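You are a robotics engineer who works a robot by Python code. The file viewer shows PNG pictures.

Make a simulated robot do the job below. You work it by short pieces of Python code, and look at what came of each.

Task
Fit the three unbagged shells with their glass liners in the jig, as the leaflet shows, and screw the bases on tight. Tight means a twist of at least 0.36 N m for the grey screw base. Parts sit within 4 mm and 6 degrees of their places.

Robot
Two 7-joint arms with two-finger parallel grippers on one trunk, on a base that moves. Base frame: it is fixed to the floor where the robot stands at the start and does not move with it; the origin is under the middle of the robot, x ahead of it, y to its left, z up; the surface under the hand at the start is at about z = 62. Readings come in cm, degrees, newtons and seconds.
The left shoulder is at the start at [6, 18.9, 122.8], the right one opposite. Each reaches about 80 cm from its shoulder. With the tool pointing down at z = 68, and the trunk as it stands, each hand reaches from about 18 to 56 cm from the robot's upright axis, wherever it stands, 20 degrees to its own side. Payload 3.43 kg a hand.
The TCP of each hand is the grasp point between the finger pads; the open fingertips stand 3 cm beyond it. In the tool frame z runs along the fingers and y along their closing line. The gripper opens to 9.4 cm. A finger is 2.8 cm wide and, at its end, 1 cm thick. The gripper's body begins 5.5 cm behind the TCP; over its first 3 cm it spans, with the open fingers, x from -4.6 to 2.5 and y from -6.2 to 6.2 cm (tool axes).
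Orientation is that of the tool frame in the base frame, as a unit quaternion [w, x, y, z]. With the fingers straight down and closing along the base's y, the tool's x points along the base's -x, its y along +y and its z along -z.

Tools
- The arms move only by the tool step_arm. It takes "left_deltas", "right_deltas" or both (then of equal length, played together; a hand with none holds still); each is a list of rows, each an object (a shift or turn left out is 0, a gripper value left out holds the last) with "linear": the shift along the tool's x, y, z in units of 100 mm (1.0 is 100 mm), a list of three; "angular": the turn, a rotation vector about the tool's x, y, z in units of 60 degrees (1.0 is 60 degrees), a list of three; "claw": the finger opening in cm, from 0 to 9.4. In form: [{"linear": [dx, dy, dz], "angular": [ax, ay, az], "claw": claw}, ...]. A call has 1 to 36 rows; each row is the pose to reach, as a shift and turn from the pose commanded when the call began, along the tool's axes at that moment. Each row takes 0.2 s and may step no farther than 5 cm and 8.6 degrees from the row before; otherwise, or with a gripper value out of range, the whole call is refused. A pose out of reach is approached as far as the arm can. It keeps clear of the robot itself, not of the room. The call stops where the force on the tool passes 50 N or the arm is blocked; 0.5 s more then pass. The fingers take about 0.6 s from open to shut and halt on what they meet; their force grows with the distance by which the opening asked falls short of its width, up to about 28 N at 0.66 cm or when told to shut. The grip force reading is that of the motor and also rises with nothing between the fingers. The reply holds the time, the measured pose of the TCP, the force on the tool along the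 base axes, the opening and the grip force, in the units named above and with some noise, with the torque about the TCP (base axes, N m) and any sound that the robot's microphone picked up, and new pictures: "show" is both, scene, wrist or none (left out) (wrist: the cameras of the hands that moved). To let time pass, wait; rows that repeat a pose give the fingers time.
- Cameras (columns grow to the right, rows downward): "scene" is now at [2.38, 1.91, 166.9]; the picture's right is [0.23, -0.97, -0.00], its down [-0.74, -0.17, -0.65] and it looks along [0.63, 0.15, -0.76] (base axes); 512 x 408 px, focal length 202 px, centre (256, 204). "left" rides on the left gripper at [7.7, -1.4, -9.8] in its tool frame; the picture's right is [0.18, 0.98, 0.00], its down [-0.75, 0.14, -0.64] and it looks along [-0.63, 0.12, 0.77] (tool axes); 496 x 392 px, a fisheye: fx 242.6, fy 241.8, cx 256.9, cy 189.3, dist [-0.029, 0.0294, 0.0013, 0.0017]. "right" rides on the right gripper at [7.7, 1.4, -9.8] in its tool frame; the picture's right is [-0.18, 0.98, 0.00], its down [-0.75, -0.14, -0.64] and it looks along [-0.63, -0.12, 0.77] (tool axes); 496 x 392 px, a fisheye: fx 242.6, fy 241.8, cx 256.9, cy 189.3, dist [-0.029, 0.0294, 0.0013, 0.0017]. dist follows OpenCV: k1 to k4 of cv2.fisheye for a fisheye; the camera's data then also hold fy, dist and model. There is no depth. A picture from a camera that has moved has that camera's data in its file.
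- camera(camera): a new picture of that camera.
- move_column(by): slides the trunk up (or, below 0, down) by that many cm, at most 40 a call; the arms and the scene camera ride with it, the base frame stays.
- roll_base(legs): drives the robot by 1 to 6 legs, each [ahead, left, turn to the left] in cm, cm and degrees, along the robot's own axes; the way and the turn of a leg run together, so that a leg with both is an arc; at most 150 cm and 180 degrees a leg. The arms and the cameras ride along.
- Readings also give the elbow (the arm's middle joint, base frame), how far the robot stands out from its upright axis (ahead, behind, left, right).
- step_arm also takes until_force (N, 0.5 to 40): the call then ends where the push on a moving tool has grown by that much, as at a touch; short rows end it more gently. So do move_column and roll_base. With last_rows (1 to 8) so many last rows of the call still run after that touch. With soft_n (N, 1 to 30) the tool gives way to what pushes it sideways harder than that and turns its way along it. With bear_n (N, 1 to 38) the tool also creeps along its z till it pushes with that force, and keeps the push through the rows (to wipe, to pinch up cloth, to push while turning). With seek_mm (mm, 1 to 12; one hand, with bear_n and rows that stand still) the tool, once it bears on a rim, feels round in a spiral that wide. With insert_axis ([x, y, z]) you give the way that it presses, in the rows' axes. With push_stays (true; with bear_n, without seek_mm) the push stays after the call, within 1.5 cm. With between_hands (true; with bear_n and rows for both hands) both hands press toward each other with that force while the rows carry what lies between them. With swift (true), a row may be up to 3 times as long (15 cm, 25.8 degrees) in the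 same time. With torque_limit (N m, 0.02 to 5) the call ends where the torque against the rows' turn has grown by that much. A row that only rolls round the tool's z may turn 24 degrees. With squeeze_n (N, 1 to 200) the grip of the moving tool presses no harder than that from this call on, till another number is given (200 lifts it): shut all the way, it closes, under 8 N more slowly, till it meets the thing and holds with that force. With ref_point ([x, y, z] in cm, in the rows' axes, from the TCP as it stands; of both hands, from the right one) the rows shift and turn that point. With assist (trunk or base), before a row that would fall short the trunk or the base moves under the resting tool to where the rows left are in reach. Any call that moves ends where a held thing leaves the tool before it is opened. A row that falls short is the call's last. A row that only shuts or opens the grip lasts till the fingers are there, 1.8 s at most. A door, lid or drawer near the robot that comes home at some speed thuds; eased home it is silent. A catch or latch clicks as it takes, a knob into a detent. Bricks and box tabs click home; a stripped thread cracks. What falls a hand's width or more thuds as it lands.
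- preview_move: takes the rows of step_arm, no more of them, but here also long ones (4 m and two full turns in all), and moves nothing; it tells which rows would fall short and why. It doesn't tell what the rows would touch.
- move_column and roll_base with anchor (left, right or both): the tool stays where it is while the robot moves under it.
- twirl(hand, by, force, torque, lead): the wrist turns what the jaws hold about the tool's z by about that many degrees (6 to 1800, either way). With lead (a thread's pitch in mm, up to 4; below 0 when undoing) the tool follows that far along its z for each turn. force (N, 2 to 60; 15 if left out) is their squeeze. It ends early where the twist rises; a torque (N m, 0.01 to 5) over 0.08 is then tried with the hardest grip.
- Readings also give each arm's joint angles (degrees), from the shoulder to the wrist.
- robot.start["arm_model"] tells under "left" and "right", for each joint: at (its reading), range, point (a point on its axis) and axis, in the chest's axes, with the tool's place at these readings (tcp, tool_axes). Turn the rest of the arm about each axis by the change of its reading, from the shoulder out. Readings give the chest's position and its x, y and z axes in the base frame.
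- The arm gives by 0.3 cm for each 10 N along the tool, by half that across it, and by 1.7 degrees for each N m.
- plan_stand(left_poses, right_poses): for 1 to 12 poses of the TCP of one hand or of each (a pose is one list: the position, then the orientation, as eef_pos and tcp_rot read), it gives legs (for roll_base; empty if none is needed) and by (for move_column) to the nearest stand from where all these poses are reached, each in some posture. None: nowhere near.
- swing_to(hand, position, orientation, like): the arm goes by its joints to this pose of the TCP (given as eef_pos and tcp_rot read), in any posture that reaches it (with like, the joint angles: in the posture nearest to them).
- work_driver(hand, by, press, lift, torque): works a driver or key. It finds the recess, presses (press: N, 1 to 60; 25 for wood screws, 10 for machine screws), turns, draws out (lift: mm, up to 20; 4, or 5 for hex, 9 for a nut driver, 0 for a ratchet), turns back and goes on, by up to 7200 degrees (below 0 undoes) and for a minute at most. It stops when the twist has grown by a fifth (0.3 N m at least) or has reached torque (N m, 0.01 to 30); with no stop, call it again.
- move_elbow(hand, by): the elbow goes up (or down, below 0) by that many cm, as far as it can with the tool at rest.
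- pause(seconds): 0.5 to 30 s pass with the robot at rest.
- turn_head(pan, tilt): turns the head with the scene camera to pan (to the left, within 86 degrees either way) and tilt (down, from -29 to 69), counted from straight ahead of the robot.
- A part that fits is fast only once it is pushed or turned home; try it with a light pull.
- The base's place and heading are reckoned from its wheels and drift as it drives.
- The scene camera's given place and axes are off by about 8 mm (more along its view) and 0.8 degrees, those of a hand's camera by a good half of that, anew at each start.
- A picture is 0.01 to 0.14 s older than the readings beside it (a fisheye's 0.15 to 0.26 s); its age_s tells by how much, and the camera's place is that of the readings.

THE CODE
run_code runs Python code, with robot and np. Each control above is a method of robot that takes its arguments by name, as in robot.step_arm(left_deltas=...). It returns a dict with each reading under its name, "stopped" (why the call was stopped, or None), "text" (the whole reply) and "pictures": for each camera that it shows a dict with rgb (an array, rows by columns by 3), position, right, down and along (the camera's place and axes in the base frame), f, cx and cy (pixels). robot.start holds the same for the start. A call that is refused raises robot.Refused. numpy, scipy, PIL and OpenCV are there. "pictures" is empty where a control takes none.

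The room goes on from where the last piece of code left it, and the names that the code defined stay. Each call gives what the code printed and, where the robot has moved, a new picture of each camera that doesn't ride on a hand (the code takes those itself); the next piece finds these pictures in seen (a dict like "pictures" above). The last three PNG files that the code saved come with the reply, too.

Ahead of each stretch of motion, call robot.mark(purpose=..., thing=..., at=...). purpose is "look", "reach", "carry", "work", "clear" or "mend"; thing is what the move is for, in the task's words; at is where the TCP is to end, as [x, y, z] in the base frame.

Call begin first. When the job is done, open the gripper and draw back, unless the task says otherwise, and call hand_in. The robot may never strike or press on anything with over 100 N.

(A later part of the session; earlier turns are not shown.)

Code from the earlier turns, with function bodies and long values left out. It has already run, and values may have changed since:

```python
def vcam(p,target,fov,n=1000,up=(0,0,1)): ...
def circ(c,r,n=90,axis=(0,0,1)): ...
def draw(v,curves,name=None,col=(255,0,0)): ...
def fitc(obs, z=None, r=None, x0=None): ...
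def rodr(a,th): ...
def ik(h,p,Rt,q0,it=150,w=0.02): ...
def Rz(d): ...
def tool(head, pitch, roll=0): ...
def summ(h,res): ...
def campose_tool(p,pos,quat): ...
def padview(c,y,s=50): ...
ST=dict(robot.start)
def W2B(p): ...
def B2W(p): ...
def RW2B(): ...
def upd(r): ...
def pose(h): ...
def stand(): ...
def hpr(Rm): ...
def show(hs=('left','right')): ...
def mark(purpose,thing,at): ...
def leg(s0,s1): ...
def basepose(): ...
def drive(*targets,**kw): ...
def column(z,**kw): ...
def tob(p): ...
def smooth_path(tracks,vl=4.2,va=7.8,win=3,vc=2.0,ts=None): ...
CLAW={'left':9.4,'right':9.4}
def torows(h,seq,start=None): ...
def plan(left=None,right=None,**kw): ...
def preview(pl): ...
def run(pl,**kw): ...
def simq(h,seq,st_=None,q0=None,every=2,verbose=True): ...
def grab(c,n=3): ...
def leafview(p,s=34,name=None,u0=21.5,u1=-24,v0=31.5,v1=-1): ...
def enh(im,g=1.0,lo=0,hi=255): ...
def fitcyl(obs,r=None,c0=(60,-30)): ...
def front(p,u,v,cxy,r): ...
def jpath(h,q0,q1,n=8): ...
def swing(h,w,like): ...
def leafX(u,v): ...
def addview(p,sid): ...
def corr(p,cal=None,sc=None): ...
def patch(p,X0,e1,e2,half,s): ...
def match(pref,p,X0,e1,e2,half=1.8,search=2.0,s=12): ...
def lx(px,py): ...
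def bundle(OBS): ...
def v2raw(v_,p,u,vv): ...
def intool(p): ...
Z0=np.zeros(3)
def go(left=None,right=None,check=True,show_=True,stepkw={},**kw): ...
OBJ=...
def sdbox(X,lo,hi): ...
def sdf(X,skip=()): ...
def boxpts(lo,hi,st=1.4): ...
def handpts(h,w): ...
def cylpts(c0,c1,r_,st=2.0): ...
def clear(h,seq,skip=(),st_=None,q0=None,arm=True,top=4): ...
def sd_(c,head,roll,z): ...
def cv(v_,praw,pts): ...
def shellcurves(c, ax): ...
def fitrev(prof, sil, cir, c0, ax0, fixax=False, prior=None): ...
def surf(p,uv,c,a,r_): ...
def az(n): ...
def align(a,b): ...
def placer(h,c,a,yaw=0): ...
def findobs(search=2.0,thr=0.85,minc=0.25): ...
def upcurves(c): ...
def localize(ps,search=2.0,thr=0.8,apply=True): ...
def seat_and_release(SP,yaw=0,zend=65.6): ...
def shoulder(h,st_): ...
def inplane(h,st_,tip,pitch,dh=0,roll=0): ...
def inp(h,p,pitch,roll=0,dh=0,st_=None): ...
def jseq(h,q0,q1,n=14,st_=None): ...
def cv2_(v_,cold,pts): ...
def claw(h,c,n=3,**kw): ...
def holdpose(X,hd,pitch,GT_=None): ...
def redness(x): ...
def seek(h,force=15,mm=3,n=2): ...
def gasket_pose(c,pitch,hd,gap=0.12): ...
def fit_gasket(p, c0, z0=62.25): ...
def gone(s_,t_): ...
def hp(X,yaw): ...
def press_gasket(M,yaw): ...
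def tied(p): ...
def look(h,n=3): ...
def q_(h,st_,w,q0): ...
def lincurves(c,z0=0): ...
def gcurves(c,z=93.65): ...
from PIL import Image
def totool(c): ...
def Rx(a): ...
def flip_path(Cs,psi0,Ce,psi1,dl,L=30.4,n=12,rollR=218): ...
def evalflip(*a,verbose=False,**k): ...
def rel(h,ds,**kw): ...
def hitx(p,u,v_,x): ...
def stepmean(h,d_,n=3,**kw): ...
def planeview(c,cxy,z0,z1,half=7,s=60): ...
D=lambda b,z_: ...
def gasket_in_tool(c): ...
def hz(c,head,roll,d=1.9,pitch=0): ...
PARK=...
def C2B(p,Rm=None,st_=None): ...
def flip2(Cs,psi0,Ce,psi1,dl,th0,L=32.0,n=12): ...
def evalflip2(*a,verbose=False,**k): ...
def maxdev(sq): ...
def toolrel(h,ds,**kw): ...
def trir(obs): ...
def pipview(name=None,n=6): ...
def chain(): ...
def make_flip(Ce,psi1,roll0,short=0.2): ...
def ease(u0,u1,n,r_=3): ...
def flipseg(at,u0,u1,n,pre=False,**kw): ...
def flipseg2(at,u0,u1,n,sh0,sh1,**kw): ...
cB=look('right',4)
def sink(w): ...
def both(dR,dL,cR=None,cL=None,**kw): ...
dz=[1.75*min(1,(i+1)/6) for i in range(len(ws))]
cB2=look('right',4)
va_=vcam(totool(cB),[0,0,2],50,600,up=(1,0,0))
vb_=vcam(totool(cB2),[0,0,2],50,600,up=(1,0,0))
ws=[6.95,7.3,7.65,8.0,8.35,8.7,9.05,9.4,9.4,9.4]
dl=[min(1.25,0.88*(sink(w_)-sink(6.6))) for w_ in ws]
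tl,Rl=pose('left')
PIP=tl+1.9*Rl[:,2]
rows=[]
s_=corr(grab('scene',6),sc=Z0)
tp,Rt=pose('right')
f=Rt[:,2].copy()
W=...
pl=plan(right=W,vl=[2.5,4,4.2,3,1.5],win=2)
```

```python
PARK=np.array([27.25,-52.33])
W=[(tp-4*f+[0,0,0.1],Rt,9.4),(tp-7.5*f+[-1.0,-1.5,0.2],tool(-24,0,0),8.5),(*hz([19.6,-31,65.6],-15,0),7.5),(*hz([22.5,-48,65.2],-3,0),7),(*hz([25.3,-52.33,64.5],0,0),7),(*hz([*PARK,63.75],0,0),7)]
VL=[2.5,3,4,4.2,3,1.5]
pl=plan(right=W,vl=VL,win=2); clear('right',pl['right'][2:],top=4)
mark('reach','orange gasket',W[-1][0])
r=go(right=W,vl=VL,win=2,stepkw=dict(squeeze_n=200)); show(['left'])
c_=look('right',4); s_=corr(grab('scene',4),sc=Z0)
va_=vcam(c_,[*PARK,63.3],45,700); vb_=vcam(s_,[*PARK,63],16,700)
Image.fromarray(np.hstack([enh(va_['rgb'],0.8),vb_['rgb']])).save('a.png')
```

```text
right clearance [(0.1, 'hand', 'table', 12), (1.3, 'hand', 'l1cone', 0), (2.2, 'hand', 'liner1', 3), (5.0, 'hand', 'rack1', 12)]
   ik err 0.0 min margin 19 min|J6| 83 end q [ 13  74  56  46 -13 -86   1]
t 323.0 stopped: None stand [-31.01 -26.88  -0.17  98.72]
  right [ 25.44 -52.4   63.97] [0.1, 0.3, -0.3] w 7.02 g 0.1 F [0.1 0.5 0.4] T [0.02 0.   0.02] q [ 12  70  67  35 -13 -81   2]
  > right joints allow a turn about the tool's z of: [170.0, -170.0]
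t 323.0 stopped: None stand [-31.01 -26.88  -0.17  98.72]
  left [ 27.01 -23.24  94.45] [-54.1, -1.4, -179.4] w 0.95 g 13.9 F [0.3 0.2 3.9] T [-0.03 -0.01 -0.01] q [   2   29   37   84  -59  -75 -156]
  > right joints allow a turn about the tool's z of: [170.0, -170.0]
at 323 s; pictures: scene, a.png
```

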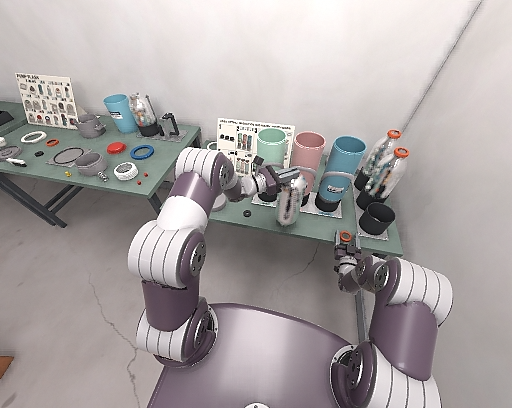

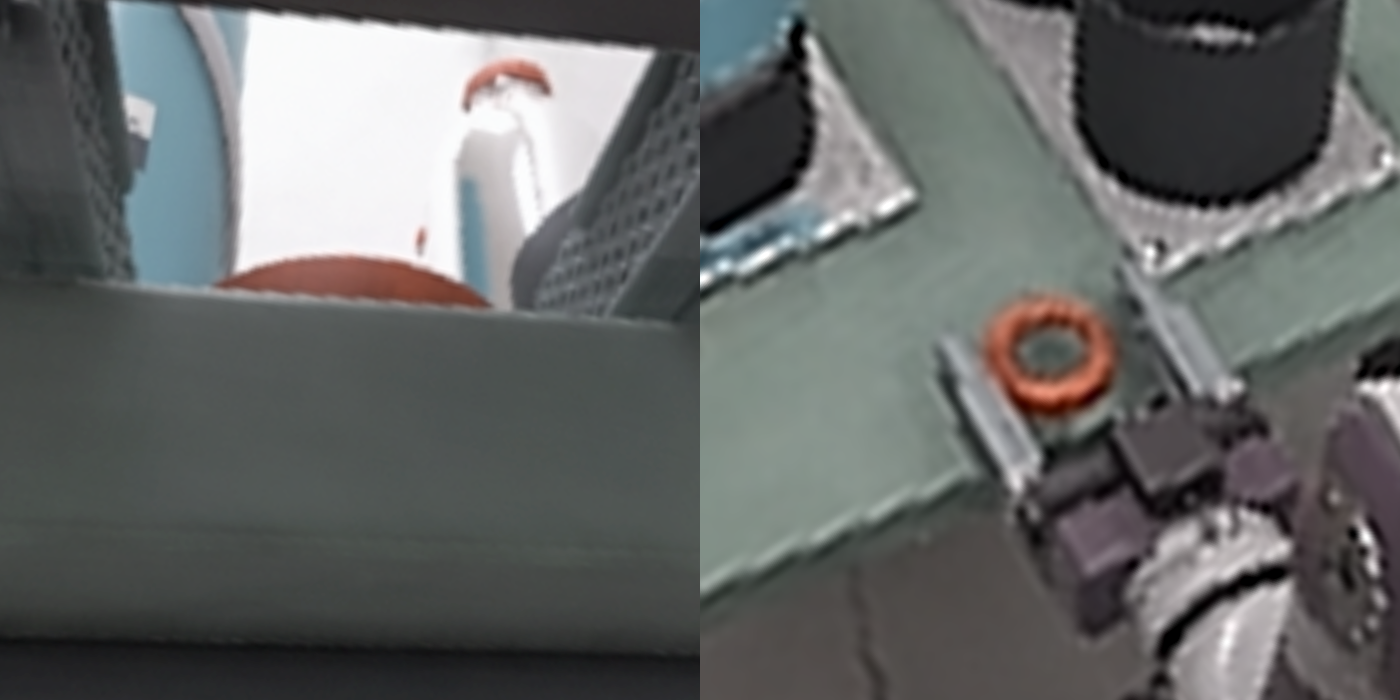

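```python
r=rel('right',[(0,0,-0.15,6.2),(0,0,-0.27,5.6),(0,0,-0.27,3.5),(0,0,-0.27,3.5)])
G=np.array([28.3,-34.6]); HG=-10
W=[hz([26.8,-52.3,66.2],0,0),hz([24.5,-48.5,70],-3,55),hz([24,-42,71],-7,120),hz([26.5,-36.5,68],HG,178),hz([*G,65.0],HG,180)]
pl=plan(right=W,vl=[1.5,4,4,4,2],va=13,win=2); clear('right',pl['right'][2:],top=4)
mark('carry','orange gasket',hz([*G,63.7],HG,180)[0])
r=go(right=W,vl=[1.5,4,4,4,2],va=13,win=2,stepkw=dict(swift=True)); show(['left'])
c64=look('right',4); draw(vcam(c64,[*G,64],75,900),[circ([*G,62.2],2.56)],'a.png')
```

```text
t 324.1 stopped: None stand [-31.   -26.89  -0.16  98.72]
  right [ 25.39 -52.5   63.68] [0.0, 0.4, -0.2] w 5.04 g 28.2 F [ 0.1 -1.2 -0.2] T [ 0.04  0.01 -0.01] q [ 13  70  67  34 -13 -81   2]
  > right joints allow a turn about the tool's z of: [170.0, -170.0]
right clearance [(0.9, 'hand', 'table', 17), (1.7, 'hand', 'l1cone', 17), (2.1, 'hand', 'liner1', 15), (5.9, 'wrist', 'table', 17)]
   ik err 0.0 min margin 0 min|J6| 78 end q [-26  73  60  33  37 -78 171]
t 328.5 stopped: None stand [-30.94 -26.72  -0.16  98.65]
  right [ 26.42 -34.34  65.03] [-9.5, -0.3, 179.7] w 5.04 g 28.3 F [ 0.3  0.5 -0.7] T [ 0.01 -0.03  0.02] q [-26  72  64  28  36 -77 170]
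  > right joints allow a turn about the tool's z of: [0.0, -350.0]
t 328.5 stopped: None stand [-30.94 -26.72  -0.16  98.65]
  left [ 27.08 -23.31  94.52] [-54.0, -1.4, -179.5] w 0.94 g 14.4 F [0.4 1.5 4.3] T [-0.01  0.    0.02] q [   2   29   37   84  -59  -75 -156]
  > right joints allow a turn about the tool's z of: [0.0, -350.0]
at 328 s; pictures: scene, a.png
```

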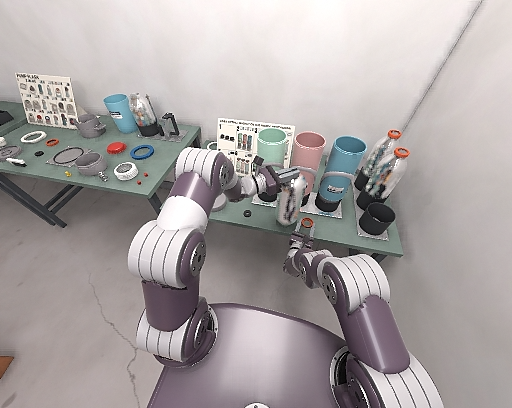

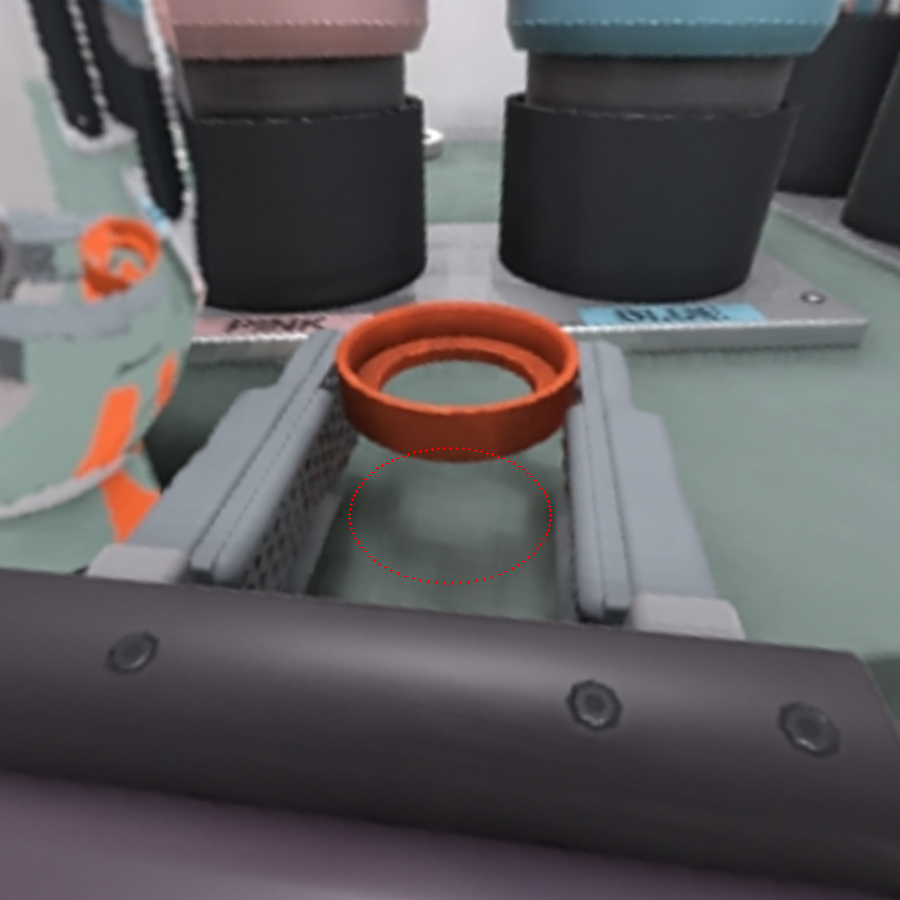

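```python
G=np.array([27.7,-34.6]); HG=-16
g=hz([*G,63.68],HG,180)
r=go(right=[g],vl=0.8,va=3,win=2)
r=claw('right',5.6,3)
c65=look('right',6); v=vcam(c65,[*G,63],40,900); draw(v,[circ([*G,63.45],2.56)],'a.png')
```

```text
t 329.8 stopped: None stand [-30.95 -26.71  -0.16  98.65]
  right [ 25.88 -33.95  63.7 ] [-16.1, 0.2, -179.5] w 5.04 g 27.9 F [-0.1  0.5 -0.3] T [0.   0.03 0.02] q [-30  77  59  25  47 -77 167]
  > right joints allow a turn about the tool's z of: [10.0, -350.0]
t 330.5 stopped: None stand [-30.95 -26.71  -0.16  98.65]
  right [ 25.92 -33.98  63.72] [-16.2, 0.3, -179.6] w 5.63 g 0.1 F [-0.2 -0.1  0.6] T [-0.02 -0.    0.03] q [-29  77  59  25  47 -77 167]
  > right joints allow a turn about the tool's z of: [10.0, -350.0]
at 331 s; pictures: scene, a.png
```

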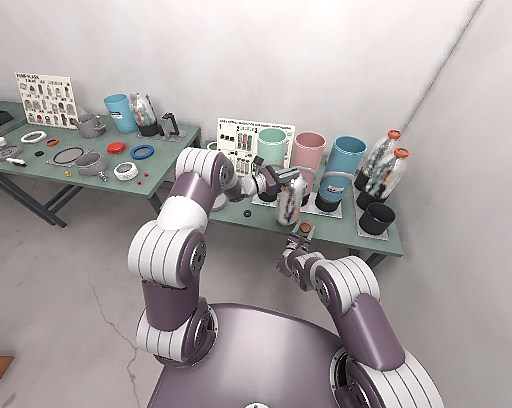

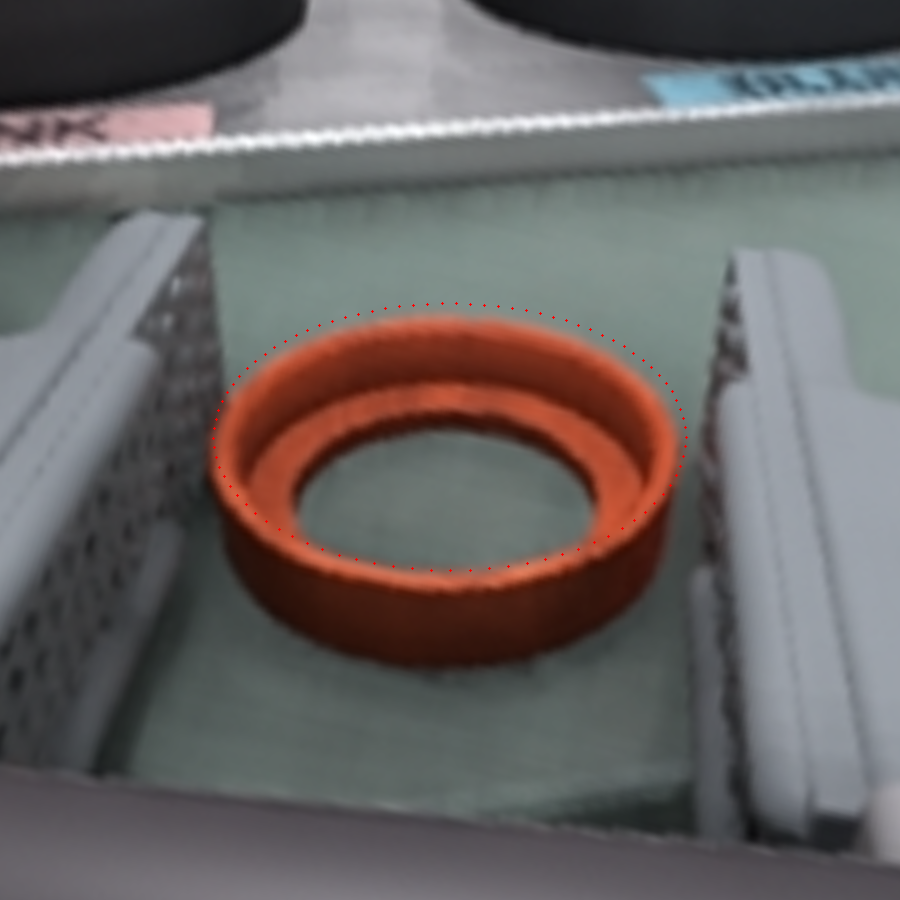

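```python
print(fitc([(v,[(214,460),(678,455),(445,316),(450,593),(290,553),(600,555),(280,360),(610,357)])],r=2.55,x0=63.4))
print(fitc([(v,[(214,460),(678,455),(445,316),(450,593),(290,553),(600,555),(280,360),(610,357)])],z=63.42))
print('bottom',fitc([(v,[(250,598),(330,645),(440,665),(560,645),(640,592)])],z=62.42))
tl,Rl=pose('left'); LS=np.array([28.4,-24.55]); print('pip',tl+1.9*Rl[:,2])
tp,Rt=pose('right'); f=Rt[:,2].copy(); f[2]=0
HG=-12
W=[(tp+[0,0,1.2]-0.5*f,Rt,6.0),(*hz([23.3,-32.5,65.0],-14,180),6.5),(*hz([21.8,-27,64.6],HG,180),7.2),(*hz([23.2,-23.45,64.2],HG,180),7.2),(*hz([24.5,-23.72,64.1],HG,180),7.2)]
VL=[1.2,3,3,2.5,2]
pl=plan(right=W,vl=VL,win=2)
def cone_clear(seq,c,zm=62.2):
    out=[]
    for p,Rm,w_ in seq:
        X=handpts('right',w_)@Rm.T+p; h_=X[:,2]-zm; rr=np.interp(h_,[0,1.65,4.5,6.5,27],[2.3,2.3,4.25,5.25,5.25]); out.append((np.hypot(X[:,0]-c[0],X[:,1]-c[1])-rr).min().round(1))
    return [float(x) for x in out]
print(cone_clear(pl['right'],LS)); clear('right',pl['right'],skip=('l1cone','liner1'),top=2)
mark('reach','glass liner',hz([*LS,64.1],HG,180)[0])
r=go(right=W,vl=VL,win=2)
c66=look('right',6); v=vcam(c66,[*LS,63.5],50,900); draw(v,[circ([*LS,62.2],2.22),circ([*LS,64.0],2.22)],'a.png')
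```

```text
(array([ 27.62, -34.56,  63.29,   2.55]), np.float64(0.034))
(array([ 27.43, -34.52,  63.42,   2.51]), np.float64(0.033))
bottom (array([ 27.48, -34.49,  62.42,   2.52]), np.float64(0.008))
pip [ 28.1951653  -24.84532627  94.56330453]
[2.0, 1.5, 1.1, 0.2, 0.1, 0.8, 1.3, 1.4, 1.2]
right clearance [(0.4, 'hand', 'table', 0), (6.0, 'wrist', 'table', 0)]
   ik err 0.0 min margin 2 min|J6| 77 end q [-44  81  51  26  58 -78 162]
t 332.9 stopped: None stand [-30.97 -26.68  -0.16  98.65]
  right [ 22.61 -23.17  64.09] [-12.2, -0.3, 179.6] w 7.16 g 0.1 F [-0.6 -0.8  0.6] T [0.03 0.01 0.02] q [-44  82  53  22  58 -78 160]
  > right joints allow a turn about the tool's z of: [10.0, -340.0]
at 333 s; pictures: scene, a.png
```

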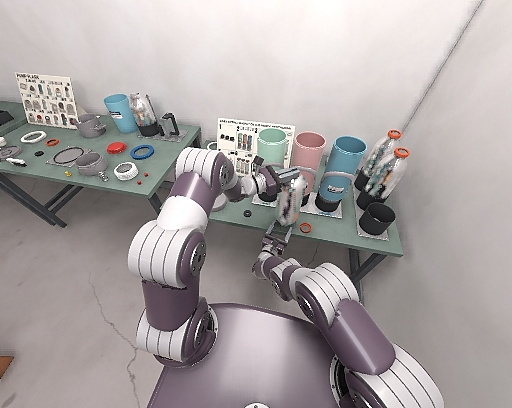

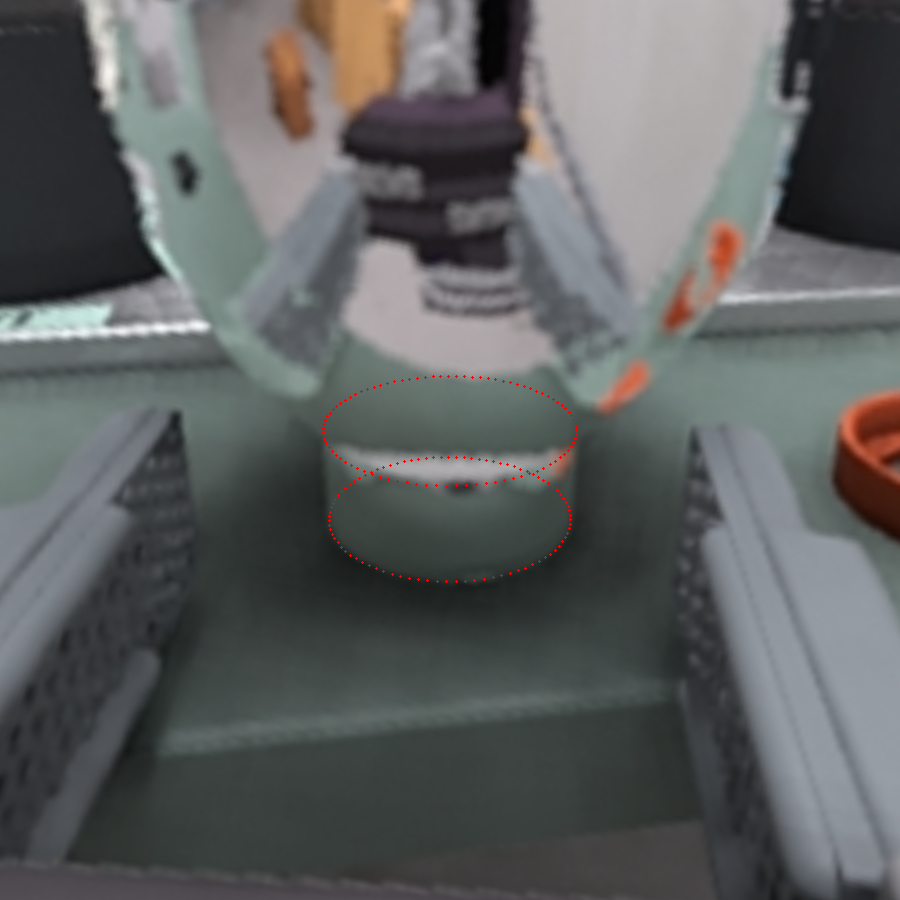

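```python
G=np.array([27.48,-34.5])
g=hz([*LS,64.1],HG,180,1.85)
r=go(right=[g],vl=1.5,win=2)
mark('carry','glass liner',hz([*G,65.1],-16,180)[0])
zr=[0.25,0.5,0.75,1.1,1.6,2.2,2.65,2.85,2.85,2.85]; zl=[0,0,0.05,0.3,0.8,1.4,1.85,2.05,2.05,2.05]
r=both([(0,0,z_) for z_ in zr],[(0,0,z_) for z_ in zl]); chain()
c67=look('right',6); v=vcam(c67,[*LS,65],45,900); draw(v,[circ([*LS,64.25],2.22),circ([*LS,66.05],2.22)],'a.png')
```

```text
t 334.2 stopped: None stand [-30.95 -26.69  -0.16  98.65]
  right [ 26.56 -24.22  63.99] [-12.3, -0.0, -179.9] w 7.16 g 0.1 F [-0.3  0.1 -0.4] T [ 0.03 -0.    0.04] q [-39  87  46  19  55 -73 158]
  > right joints allow a turn about the tool's z of: [20.0, -340.0]
t 336.3 stopped: None stand [-30.88 -26.69  -0.16  98.65]
  left [ 27.   -23.27  96.79] [-54.2, -1.9, -179.1] w 0.94 g 14.1 F [-0.6  0.3 15. ] T [-0.04 -0.05 -0.01] q [   2   26   36   86  -59  -74 -154]
  right [ 26.67 -24.17  66.73] [-11.9, 0.5, -179.7] w 7.26 g 2.9 F [ -0.2  -0.3 -18.5] T [0.01 0.4  0.  ] q [-39  77  53  23  54 -73 159]
  > left joints allow a turn about the tool's z of: [20.0, -330.0] / right joints allow a turn about the tool's z of: [20.0, -340.0]
left F(tool) [14.5  0.1  0.2] right F(tool) [-18.2   0.6   1.2] right T(tool) [-0.   -0.39 -0.07] sumF [ 0.5 -0.7 -3.7] left in right frame [30.05 -1.11 -0.14] w 0.94 7.26
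at 336 s; pictures: scene, a.png
```

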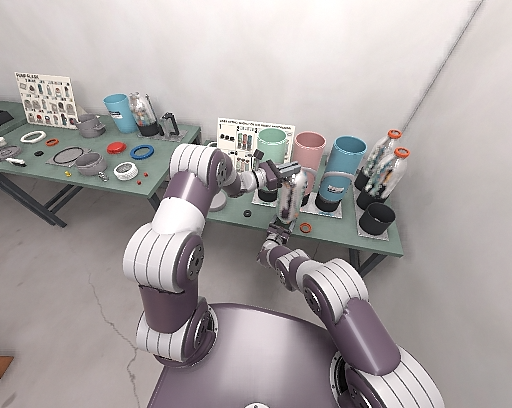

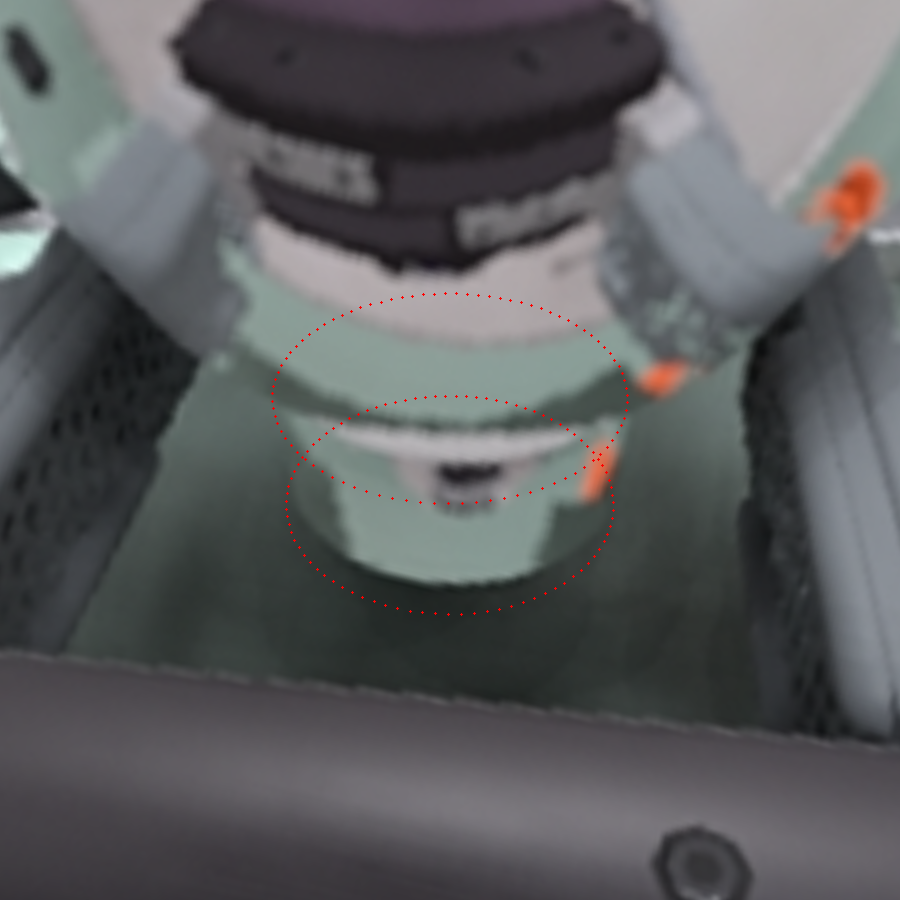

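```python
MT=np.array([-2.2,0,1.95])
def mouth(): tp,Rt=pose('right'); return tp+Rt@MT
def rigid(path,piv=None,dL=None,cR=None,hold=0,pre=False,**kw):
    """path: list of (shift, rotation matrix) about the pivot, bench frame; dL: extra bench shifts of the left hand"""
    piv=mouth() if piv is None else piv; out={}
    path=list(path)+[path[-1]]*hold
    for h in('right','left'):
        p0,R0=pose(h); seq=[]
        for i,(d_,M_) in enumerate(path):
            ex=np.zeros(3) if (h=='right' or dL is None) else np.array(dL[min(i,len(dL)-1)],float)
            seq.append((piv+np.array(d_)+M_@(p0-piv+ex),M_@R0,None if (h=='left' or cR is None) else cR[min(i,len(cR)-1)]))
        out[h+'_deltas']=torows(h,seq,(p0,R0))
    t_=robot.preview_move(**out)['text']
    if pre or 'every row is in reach' not in t_: print(t_); return None
    if cR is not None: CLAW['right']=cR[-1]
    ST.pop('left_mean force',None); ST.pop('right_mean force',None)
    r=upd(robot.step_arm(**out,**kw)); show(); return r
HG=-16; fG=np.array([np.cos(np.radians(HG)),np.sin(np.radians(HG)),0]); lG=np.array([-fG[1],fG[0],0])
tgt=np.array([*G,64.35])-0.25*lG; d_=tgt-mouth(); print(mouth(),d_)
us=ease(0,1,9,2)
r=rigid([(d_*u+[0,0,0.3*np.sin(np.pi*u)],rodr(fG,np.radians(-8*u))@Rz(-4*u)) for u in us],dL=[(0,0,0.25),(0,0,0.5)],hold=2); chain()
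c68=look('right',8); v=vcam(c68,[*G,63.6],36,900); v['rgb']=enh(v['rgb'],0.8)
tp,Rt=pose('right'); draw(v,[circ([*G,63.42],2.52),circ(mouth(),2.2,axis=Rt[:,0])],'a.png'); print(mouth())
```

```text
[ 28.55718267 -24.55993344  64.51172632] [ -1.14609201 -10.18038198  -0.16172632]
t 338.6 stopped: None stand [-30.85 -26.84  -0.16  98.88]
  left [ 27.26 -28.85  96.41] [-57.6, -6.9, 174.8] w 0.93 g 13.5 F [0.7 0.1 7.3] T [-0.11 -0.1  -0.03] q [  -5   31   36   81  -54  -78 -150]
  right [ 25.65 -33.97  66.66] [-15.9, 0.2, 172.0] w 7.26 g 2.6 F [  0.1  -1.6 -10.5] T [-0.16  0.25  0.04] q [-30  67  65  31  47 -78 160]
  > left joints allow a turn about the tool's z of: [20.0, -320.0] / right joints allow a turn about the tool's z of: [10.0, -340.0]
left F(tool) [ 6.1 -0.1  0.3] right F(tool) [-10.1  -0.6   0.1] right T(tool) [ 0.07 -0.19 -0.23] sumF [ 0.2 -0.1 -4.1] left in right frame [30.21 -1.2   0.05] w 0.93 7.26
[ 27.43926837 -34.79153723  64.47494602]
at 339 s; pictures: scene, a.png
```

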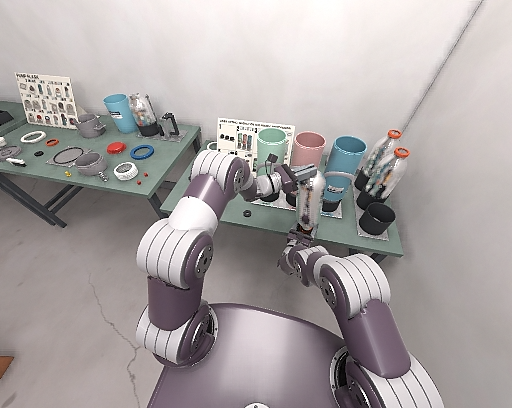

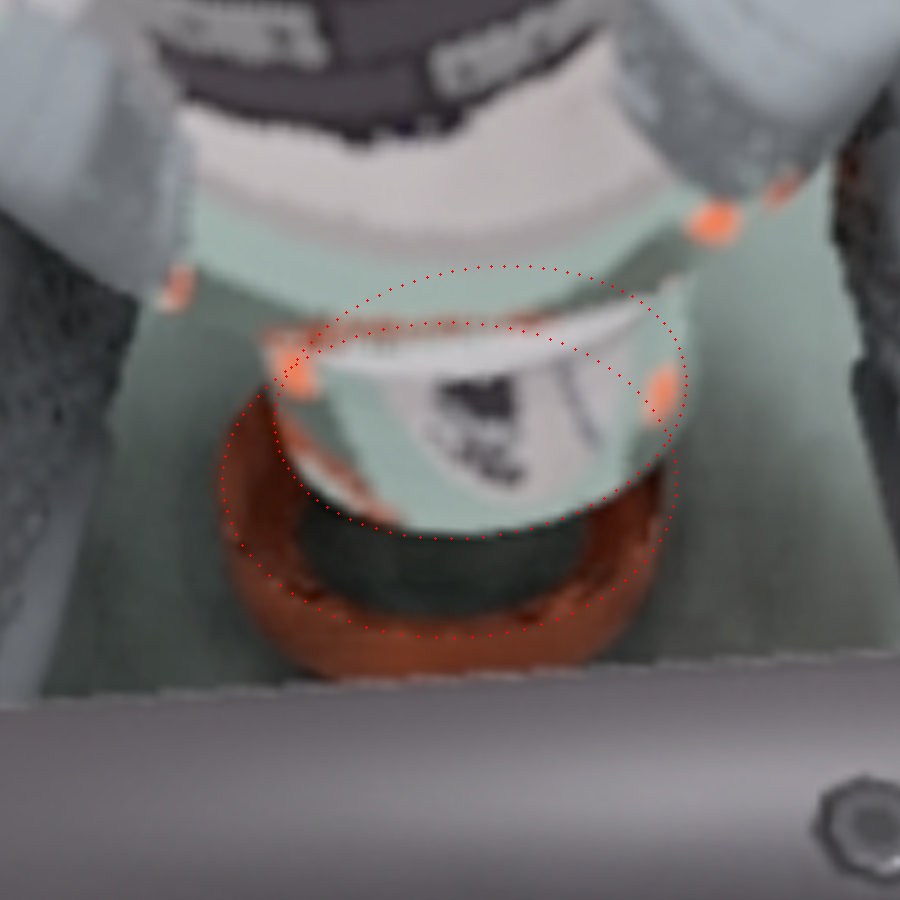

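```python
I3=np.eye(3)
mark('work','orange gasket',hz([*G,65.0],-16,180)[0])
pth=[(-0.08*fG*min(1,i/2)+l_*lG+[0,0,-z_],I3) for i,(l_,z_) in enumerate([(0,0.3),(0,0.6),(0,0.9),(0.05,1.1),(0.2,1.2),(0.35,1.28),(0.45,1.35)])]
r=rigid(pth,hold=2); chain()
c69=look('right',8); v=vcam(c69,[*G,63.6],36,900); v['rgb']=enh(v['rgb'],0.8)
tp,Rt=pose('right'); draw(v,[circ([*G,63.42],2.52),circ(mouth(),2.2,axis=Rt[:,0])],'a.png'); print(mouth())
```

```text
t 340.5 stopped: None stand [-30.86 -26.85  -0.17  98.88]
  left [ 27.39 -28.41  95.11] [-57.6, -6.9, 174.7] w 0.92 g 13.1 F [0.1 0.4 5.4] T [-0.1  -0.    0.02] q [  -4   33   37   80  -54  -78 -150]
  right [ 25.51 -33.49  65.45] [-16.1, 0.2, 172.0] w 7.26 g 2.7 F [ 0.4 -1.1 -9.3] T [-0.07  0.21  0.  ] q [-30  72  62  28  47 -78 159]
  > left joints allow a turn about the tool's z of: [20.0, -320.0] / right joints allow a turn about the tool's z of: [20.0, -340.0]
left F(tool) [6.3 0.4 0.2] right F(tool) [-9.5  0.5  0.8] right T(tool) [ 0.02 -0.18 -0.13] sumF [ 0.  -1.4 -3.1] left in right frame [30.12 -1.25  0.31] w 0.92 7.26
[ 27.29306648 -34.32133418  63.26533092]
at 341 s; pictures: scene, a.png
```

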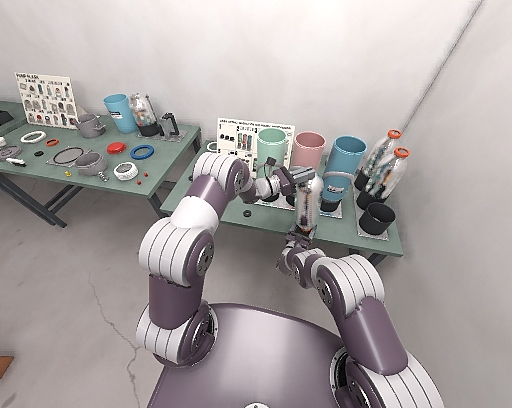

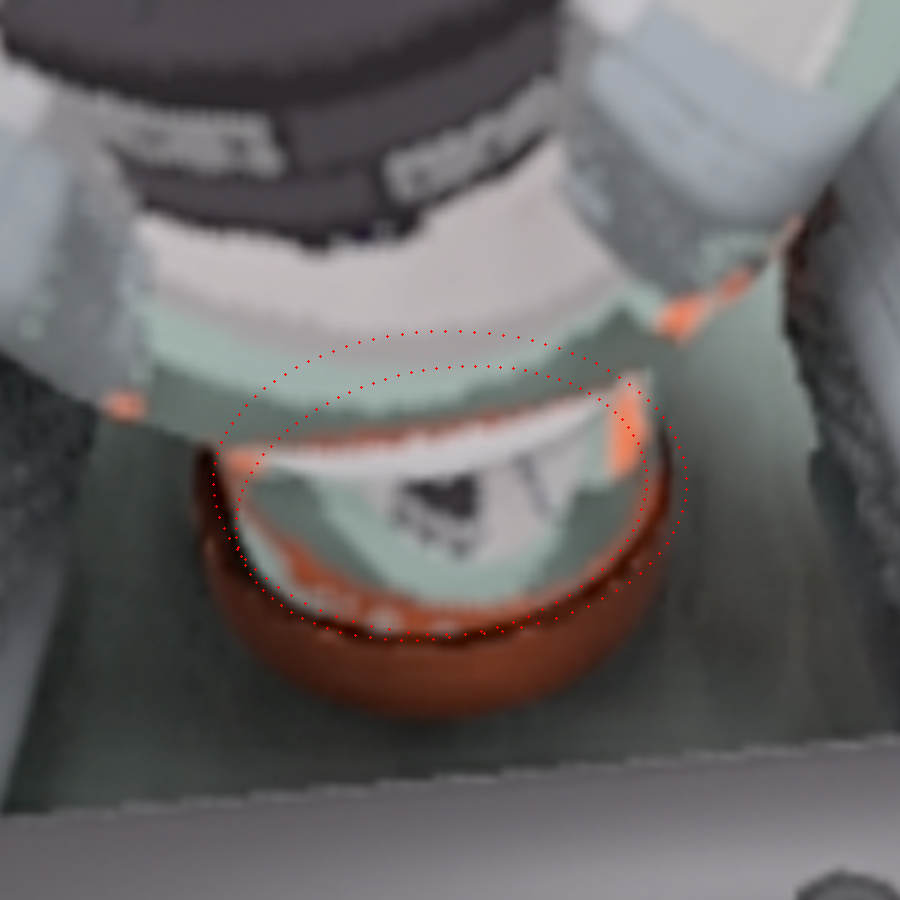

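```python
pth=[(np.array([0,0,-z_]),rodr(fG,np.radians(a_))) for a_,z_ in [(1,0.03),(3,0.08),(5.2,0.15),(7.2,0.25),(8,0.4),(8,0.6),(8,0.8),(8,0.95)]]
r=rigid(pth,hold=2); chain()
c70=look('right',8); v=vcam(c70,[*G,63.6],36,900); v['rgb']=enh(v['rgb'],0.8)
tp,Rt=pose('right'); draw(v,[],'a.png'); print(mouth())
```

```text
t 342.6 stopped: None stand [-30.98 -26.84  -0.17  98.86]
  left [ 26.17 -32.74  94.93] [-58.1, -1.8, -179.0] w 0.91 g 13.0 F [ 0.6 -0.9 11.3] T [-0.15 -0.09  0.01] q [ -10   30   37   82  -51  -71 -157]
  right [ 25.52 -33.84  64.78] [-15.8, 0.2, -179.8] w 7.24 g 1.8 F [ 1.2  0.7 -2.6] T [-0.02  0.07 -0.02] q [-30  74  62  26  47 -77 167]
  > left joints allow a turn about the tool's z of: [20.0, -330.0] / right joints allow a turn about the tool's z of: [10.0, -350.0] / heard: snap
left F(tool) [11.2 -0.5  0.5] right F(tool) [-3.8 -0.3  1. ] right T(tool) [-0.02 -0.07 -0.04] sumF [ 1.4 -0.   7.4] left in right frame [30.15 -1.33  0.2 ] w 0.91 7.24
[ 27.39157927 -34.36441899  62.57213068]
at 343 s; pictures: scene, a.png
```

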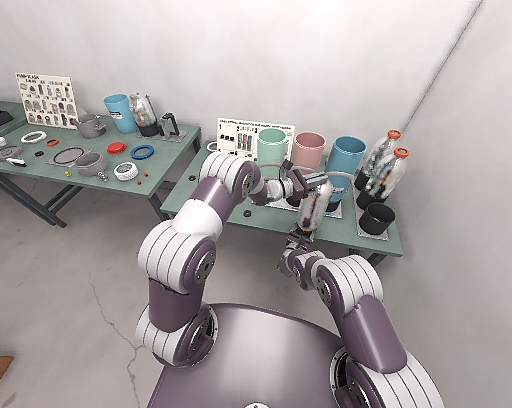

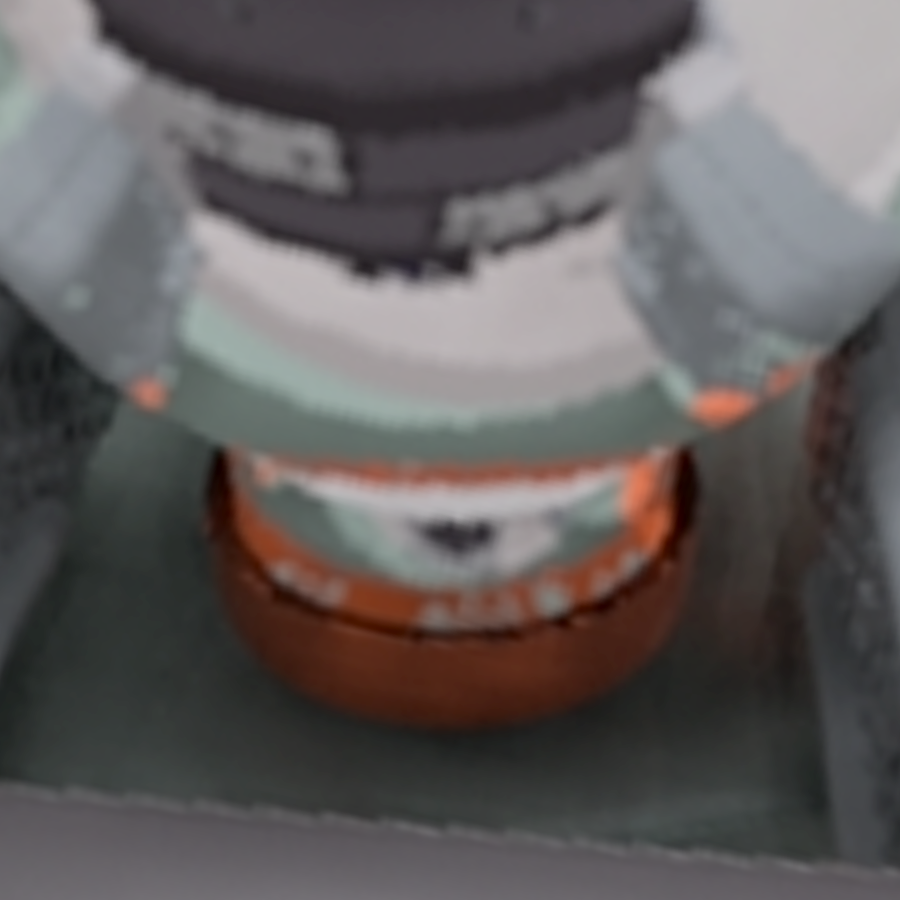

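```python
LP=np.array([[0,2.56],[1.25,2.56],[1.26,2.3],[2.25,2.3],[5.1,4.25],[7.0,5.25],[27.1,5.25],[28.75,4.85],[30.1,3.7],[31.05,2.0],[31.4,0.5],[32.3,0.2],[32.31,0]])
_pp=np.vstack([np.linspace(LP[i],LP[i+1],max(2,int(np.linalg.norm(LP[i+1]-LP[i])/0.15))) for i in range(len(LP)-1)])
def densehand(h,w):
    cy=1.4 if h=='right' else -1.4
    def bx(a,b,s=0.7):
        g_=[np.linspace(a[i],b[i],max(2,int(np.ceil(abs(b[i]-a[i])/s))+1)) for i in range(3)]; return np.stack(np.meshgrid(*g_),-1).reshape(-1,3)
    return np.vstack([bx((-1.35,s_*w/2,-0.5),(1.35,s_*(w/2+1.0),3)) for s_ in(1,-1)]+[bx((-1.35,s_*w/2,-5.5),(1.35,s_*(w/2+1.6),-0.5),1.0) for s_ in(1,-1)]+[bx((-4.6,-6.2,-8.5),(2.5,6.2,-5.5),1.5),bx((-4.6,-5.5,-13),(2.8,5.5,-8.5),2.5),bx((6.3,cy-1.7,-12.5),(10,cy+1.7,-8.5),2)])
def liner_clear(h,seq,c,z0=62.2,prof=None):
    out=[]
    for p,Rm,w_ in seq:
        X=densehand(h,w_ if w_ is not None else ST[h+'_width'])@Rm.T+p; Q=np.stack([X[:,2]-z0,np.hypot(X[:,0]-c[0],X[:,1]-c[1])],1)
        D=np.linalg.norm(Q[:,None,:]-_pp[None],axis=2).min(1); ins=(Q[:,0]>0)&(Q[:,0]<32.3)&(Q[:,1]<np.interp(Q[:,0],LP[:,0],LP[:,1])); D[ins]*=-1
        out.append(round(float(D.min()),1))
    return out
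def h2pose(h,c,zc,gap,w=7.0,pitch=55,roll=0,yaw=0,R_=5.25):
    sg=1 if h=='right' else -1; Rm=tool(sg*90+yaw,pitch,roll); a=np.sqrt(R_**2-(w/2)**2)+gap
    corner=np.array([c[0],c[1],zc])+Rz(yaw)@np.array([0,-sg*a,0]); xs=-1.35 if roll==0 else 1.35
    return corner-Rm@np.array([xs,0,3.0]),Rm
LS=np.array([27.38,-34.38]); OBJ.pop('liner1',None); OBJ.pop('l1cone',None)
preR=h2pose('right',LS,89.6,2.0); preL=h2pose('left',LS,89.9,2.0,roll=180)
st_=stand(); Cb=np.array([st_[0],st_[1],st_[3]]); Rb=Rz(st_[2])
def ikb(h,w,q0): return ik(h,Rb.T@(w[0]-Cb),Rb.T@w[1],q0)
qb=ikb('right',preR,[5,50,20,60,-130,-80,70]); qlb=ikb('left',preL,[5,50,20,60,-130,-80,-100]); print(qb[0].round(),qb[1:],qlb[0].round(),qlb[1:])
tp,Rt=pose('right'); f=Rt[:,2].copy(); f[2]=0
qa=ikb('right',(tp-7.5*f,Rt),ST['right_joint angles'])[0]; print(qa.round())
for s_ in jseq('right',qa,qb[0],9): print(s_[0].round(),[float(x) for x in hpr(s_[1])])
```

```text
[  10.   48.   10.   54. -145.  -77.   69.] (np.float64(1.9860273225978185e-14), np.float64(1.8870301639959193e-14)) [  -6.   45.   13.   55. -142.  -68.  -99.] (np.float64(1.7831439891681324e-14), np.float64(6.183036994276125e-15))
[-40.  67.  71.  32.  56. -84. 172.]
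[ 18. -32.  65.] [-15.8, 0.2, -179.8]
[ 25. -25.  71.] [2.6, -8.0, 167.8]
[ 29. -20.  78.] [21.4, -16.7, 148.7]
[ 31. -17.  85.] [41.7, -21.3, 122.6]
[ 31. -16.  89.] [61.6, -18.4, 93.0]
[ 30. -18.  91.] [77.0, -7.2, 64.9]
[ 29. -23.  91.] [86.3, 10.2, 40.6]
[ 28. -32.  91.] [90.3, 31.4, 19.5]
[ 27. -43.  91.] [90.0, 55.0, -0.0]
at 343 s; pictures: none, as the robot has not moved
```

```python
tl,Rl=pose('left'); tp,Rt=pose('right')
A_=lambda *p: np.array(p,float)
WR=[(tp-0.8*f+[0,0,-0.05],Rt,8.6),(tp-7.5*f+[0,0,0.3],tool(-16,0,176),8.6),(A_(16,-38,70),tool(0,0,145),8),(A_(16.5,-45,78),tool(30,5,105),7),(A_(20,-48,86),tool(62,20,60),7),(A_(25,-47,91),tool(85,42,20),7),(*preR,7)]
WL=[(tl+[0,0,0.45],Rl,0.9),(tl+[0,0,0.5],Rl,1.6),(tl+[0,0,1.4],Rl,2.5),(tl+[0,0.8,2.8],tool(-62,4,180),4.5),(A_(26.6,-28.5,97.2),tool(-74,22,180),7),(A_(27.2,-26,94),tool(-86,45,180),7),(*preL,7)]
CLAW['left']=0.9
kw=dict(vl=[1.0,3,4.2,4.2,4.2,4.2,3],va=11,win=2)
pl=plan(right=WR,left=WL,**kw); print(len(pl['right']))
for h in pl: print(h,liner_clear(h,pl[h],LS)); clear(h,pl[h],top=3)
print(robot.preview_move(**{h+'_deltas':torows(h,pl[h]) for h in pl})['text'])
```

```text
27
left [0.0, 0.1, 0.3, 0.4, 0.6, 0.8, 1.0, 1.3, 1.7, 2.0, 2.3, 2.5, 2.4, 2.5, 2.3, 2.3, 2.4, 2.4, 2.1, 2.1, 2.1, 2.2, 2.2, 1.9, 1.7, 1.7, 1.7]
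left clearance [(4.4, 'hand', 'mint', 26), (4.6, 'hand', 'pink', 26), (6.9, 'wrist', 'mint', 26)]
   ik err 0.0 min margin 16 min|J6| 61 end q [  -6   43   18   51 -142  -69  -98]
right [0.3, 0.6, 1.4, 2.6, 3.0, 2.7, 2.8, 3.3, 3.8, 4.6, 5.5, 6.4, 6.4, 6.2, 6.2, 6.1, 5.9, 5.7, 5.4, 5.2, 4.9, 4.8, 4.7, 4.0, 2.9, 2.0, 1.6]
right clearance [(1.1, 'hand', 'table', 0), (4.0, 'hand', 'blue', 26), (6.7, 'wrist', 'table', 0)]
   ik err 0.0 min margin 4 min|J6| 73 end q [  10   47   12   53 -145  -78   69]
every row is in reach
at 343 s; pictures: scene
```

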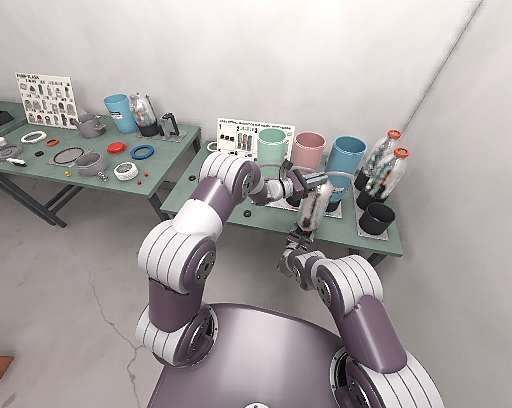

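```python
mark('reach','glass liner',h2pose('right',LS,89.3,0)[0])
r=run(pl,swift=True,squeeze_n=200); show()
cR=look('right',6); cL=look('left',6)
def linercurves(c,z0=62.2): return [circ([*c,z0+h_],r_) for h_,r_ in LP[5:-2]]
va_=vcam(cR,[*LS,89],70,750); vb_=vcam(cL,[*LS,91],80,750,up=(0,-1,0))
Image.fromarray(np.hstack([draw(va_,linercurves(LS)),draw(vb_,linercurves(LS))])).save('a.png') if draw(va_,[]) is not None else (draw(va_,linercurves(LS),'a.png'),draw(vb_,linercurves(LS),'b.png'))
```

```text
t 349.1 stopped: None stand [-30.99 -26.98  -0.16  99.37]
  left [ 27.14 -25.9   90.89] [-91.0, 54.9, 178.6] w 7.0 g 0.1 F [ 0.1 -0.7 -0.2] T [ 0.03 -0.   -0.04] q [  -6   45   12   58 -141  -66  -99]
  right [ 27.25 -43.09  90.91] [89.5, 55.0, -0.3] w 7.05 g 0.1 F [-0.8  0.4  0.2] T [ 0.01 -0.01  0.01] q [  10   38   40   28 -145  -82   73]
  > left joints allow a turn about the tool's z of: [70.0, -270.0] / right joints allow a turn about the tool's z of: [100.0, -250.0]
at 349 s; pictures: scene, a.png
```

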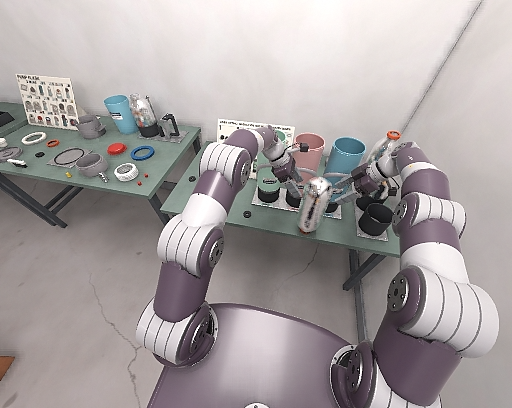

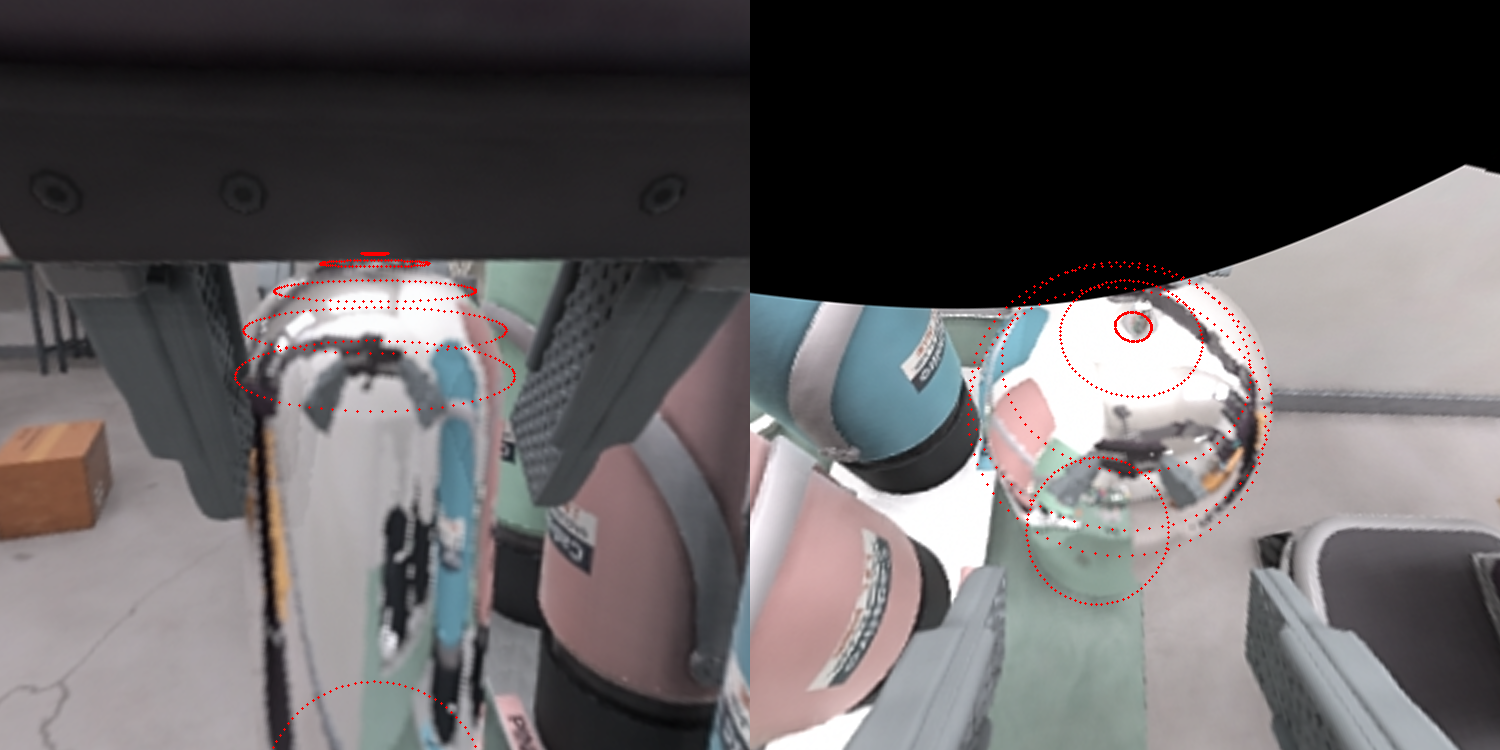

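```python
Image.fromarray(planeview(cR,LS,80,95,7,65)).save('a.png')
v=vcam(cR,[*LS,89],40,1000); draw(v,[],'b.png'); print(cR['position'])
```

```text
[ 25.79983169 -54.38544445  94.36991309]
at 349 s; pictures: a.png, b.png
```

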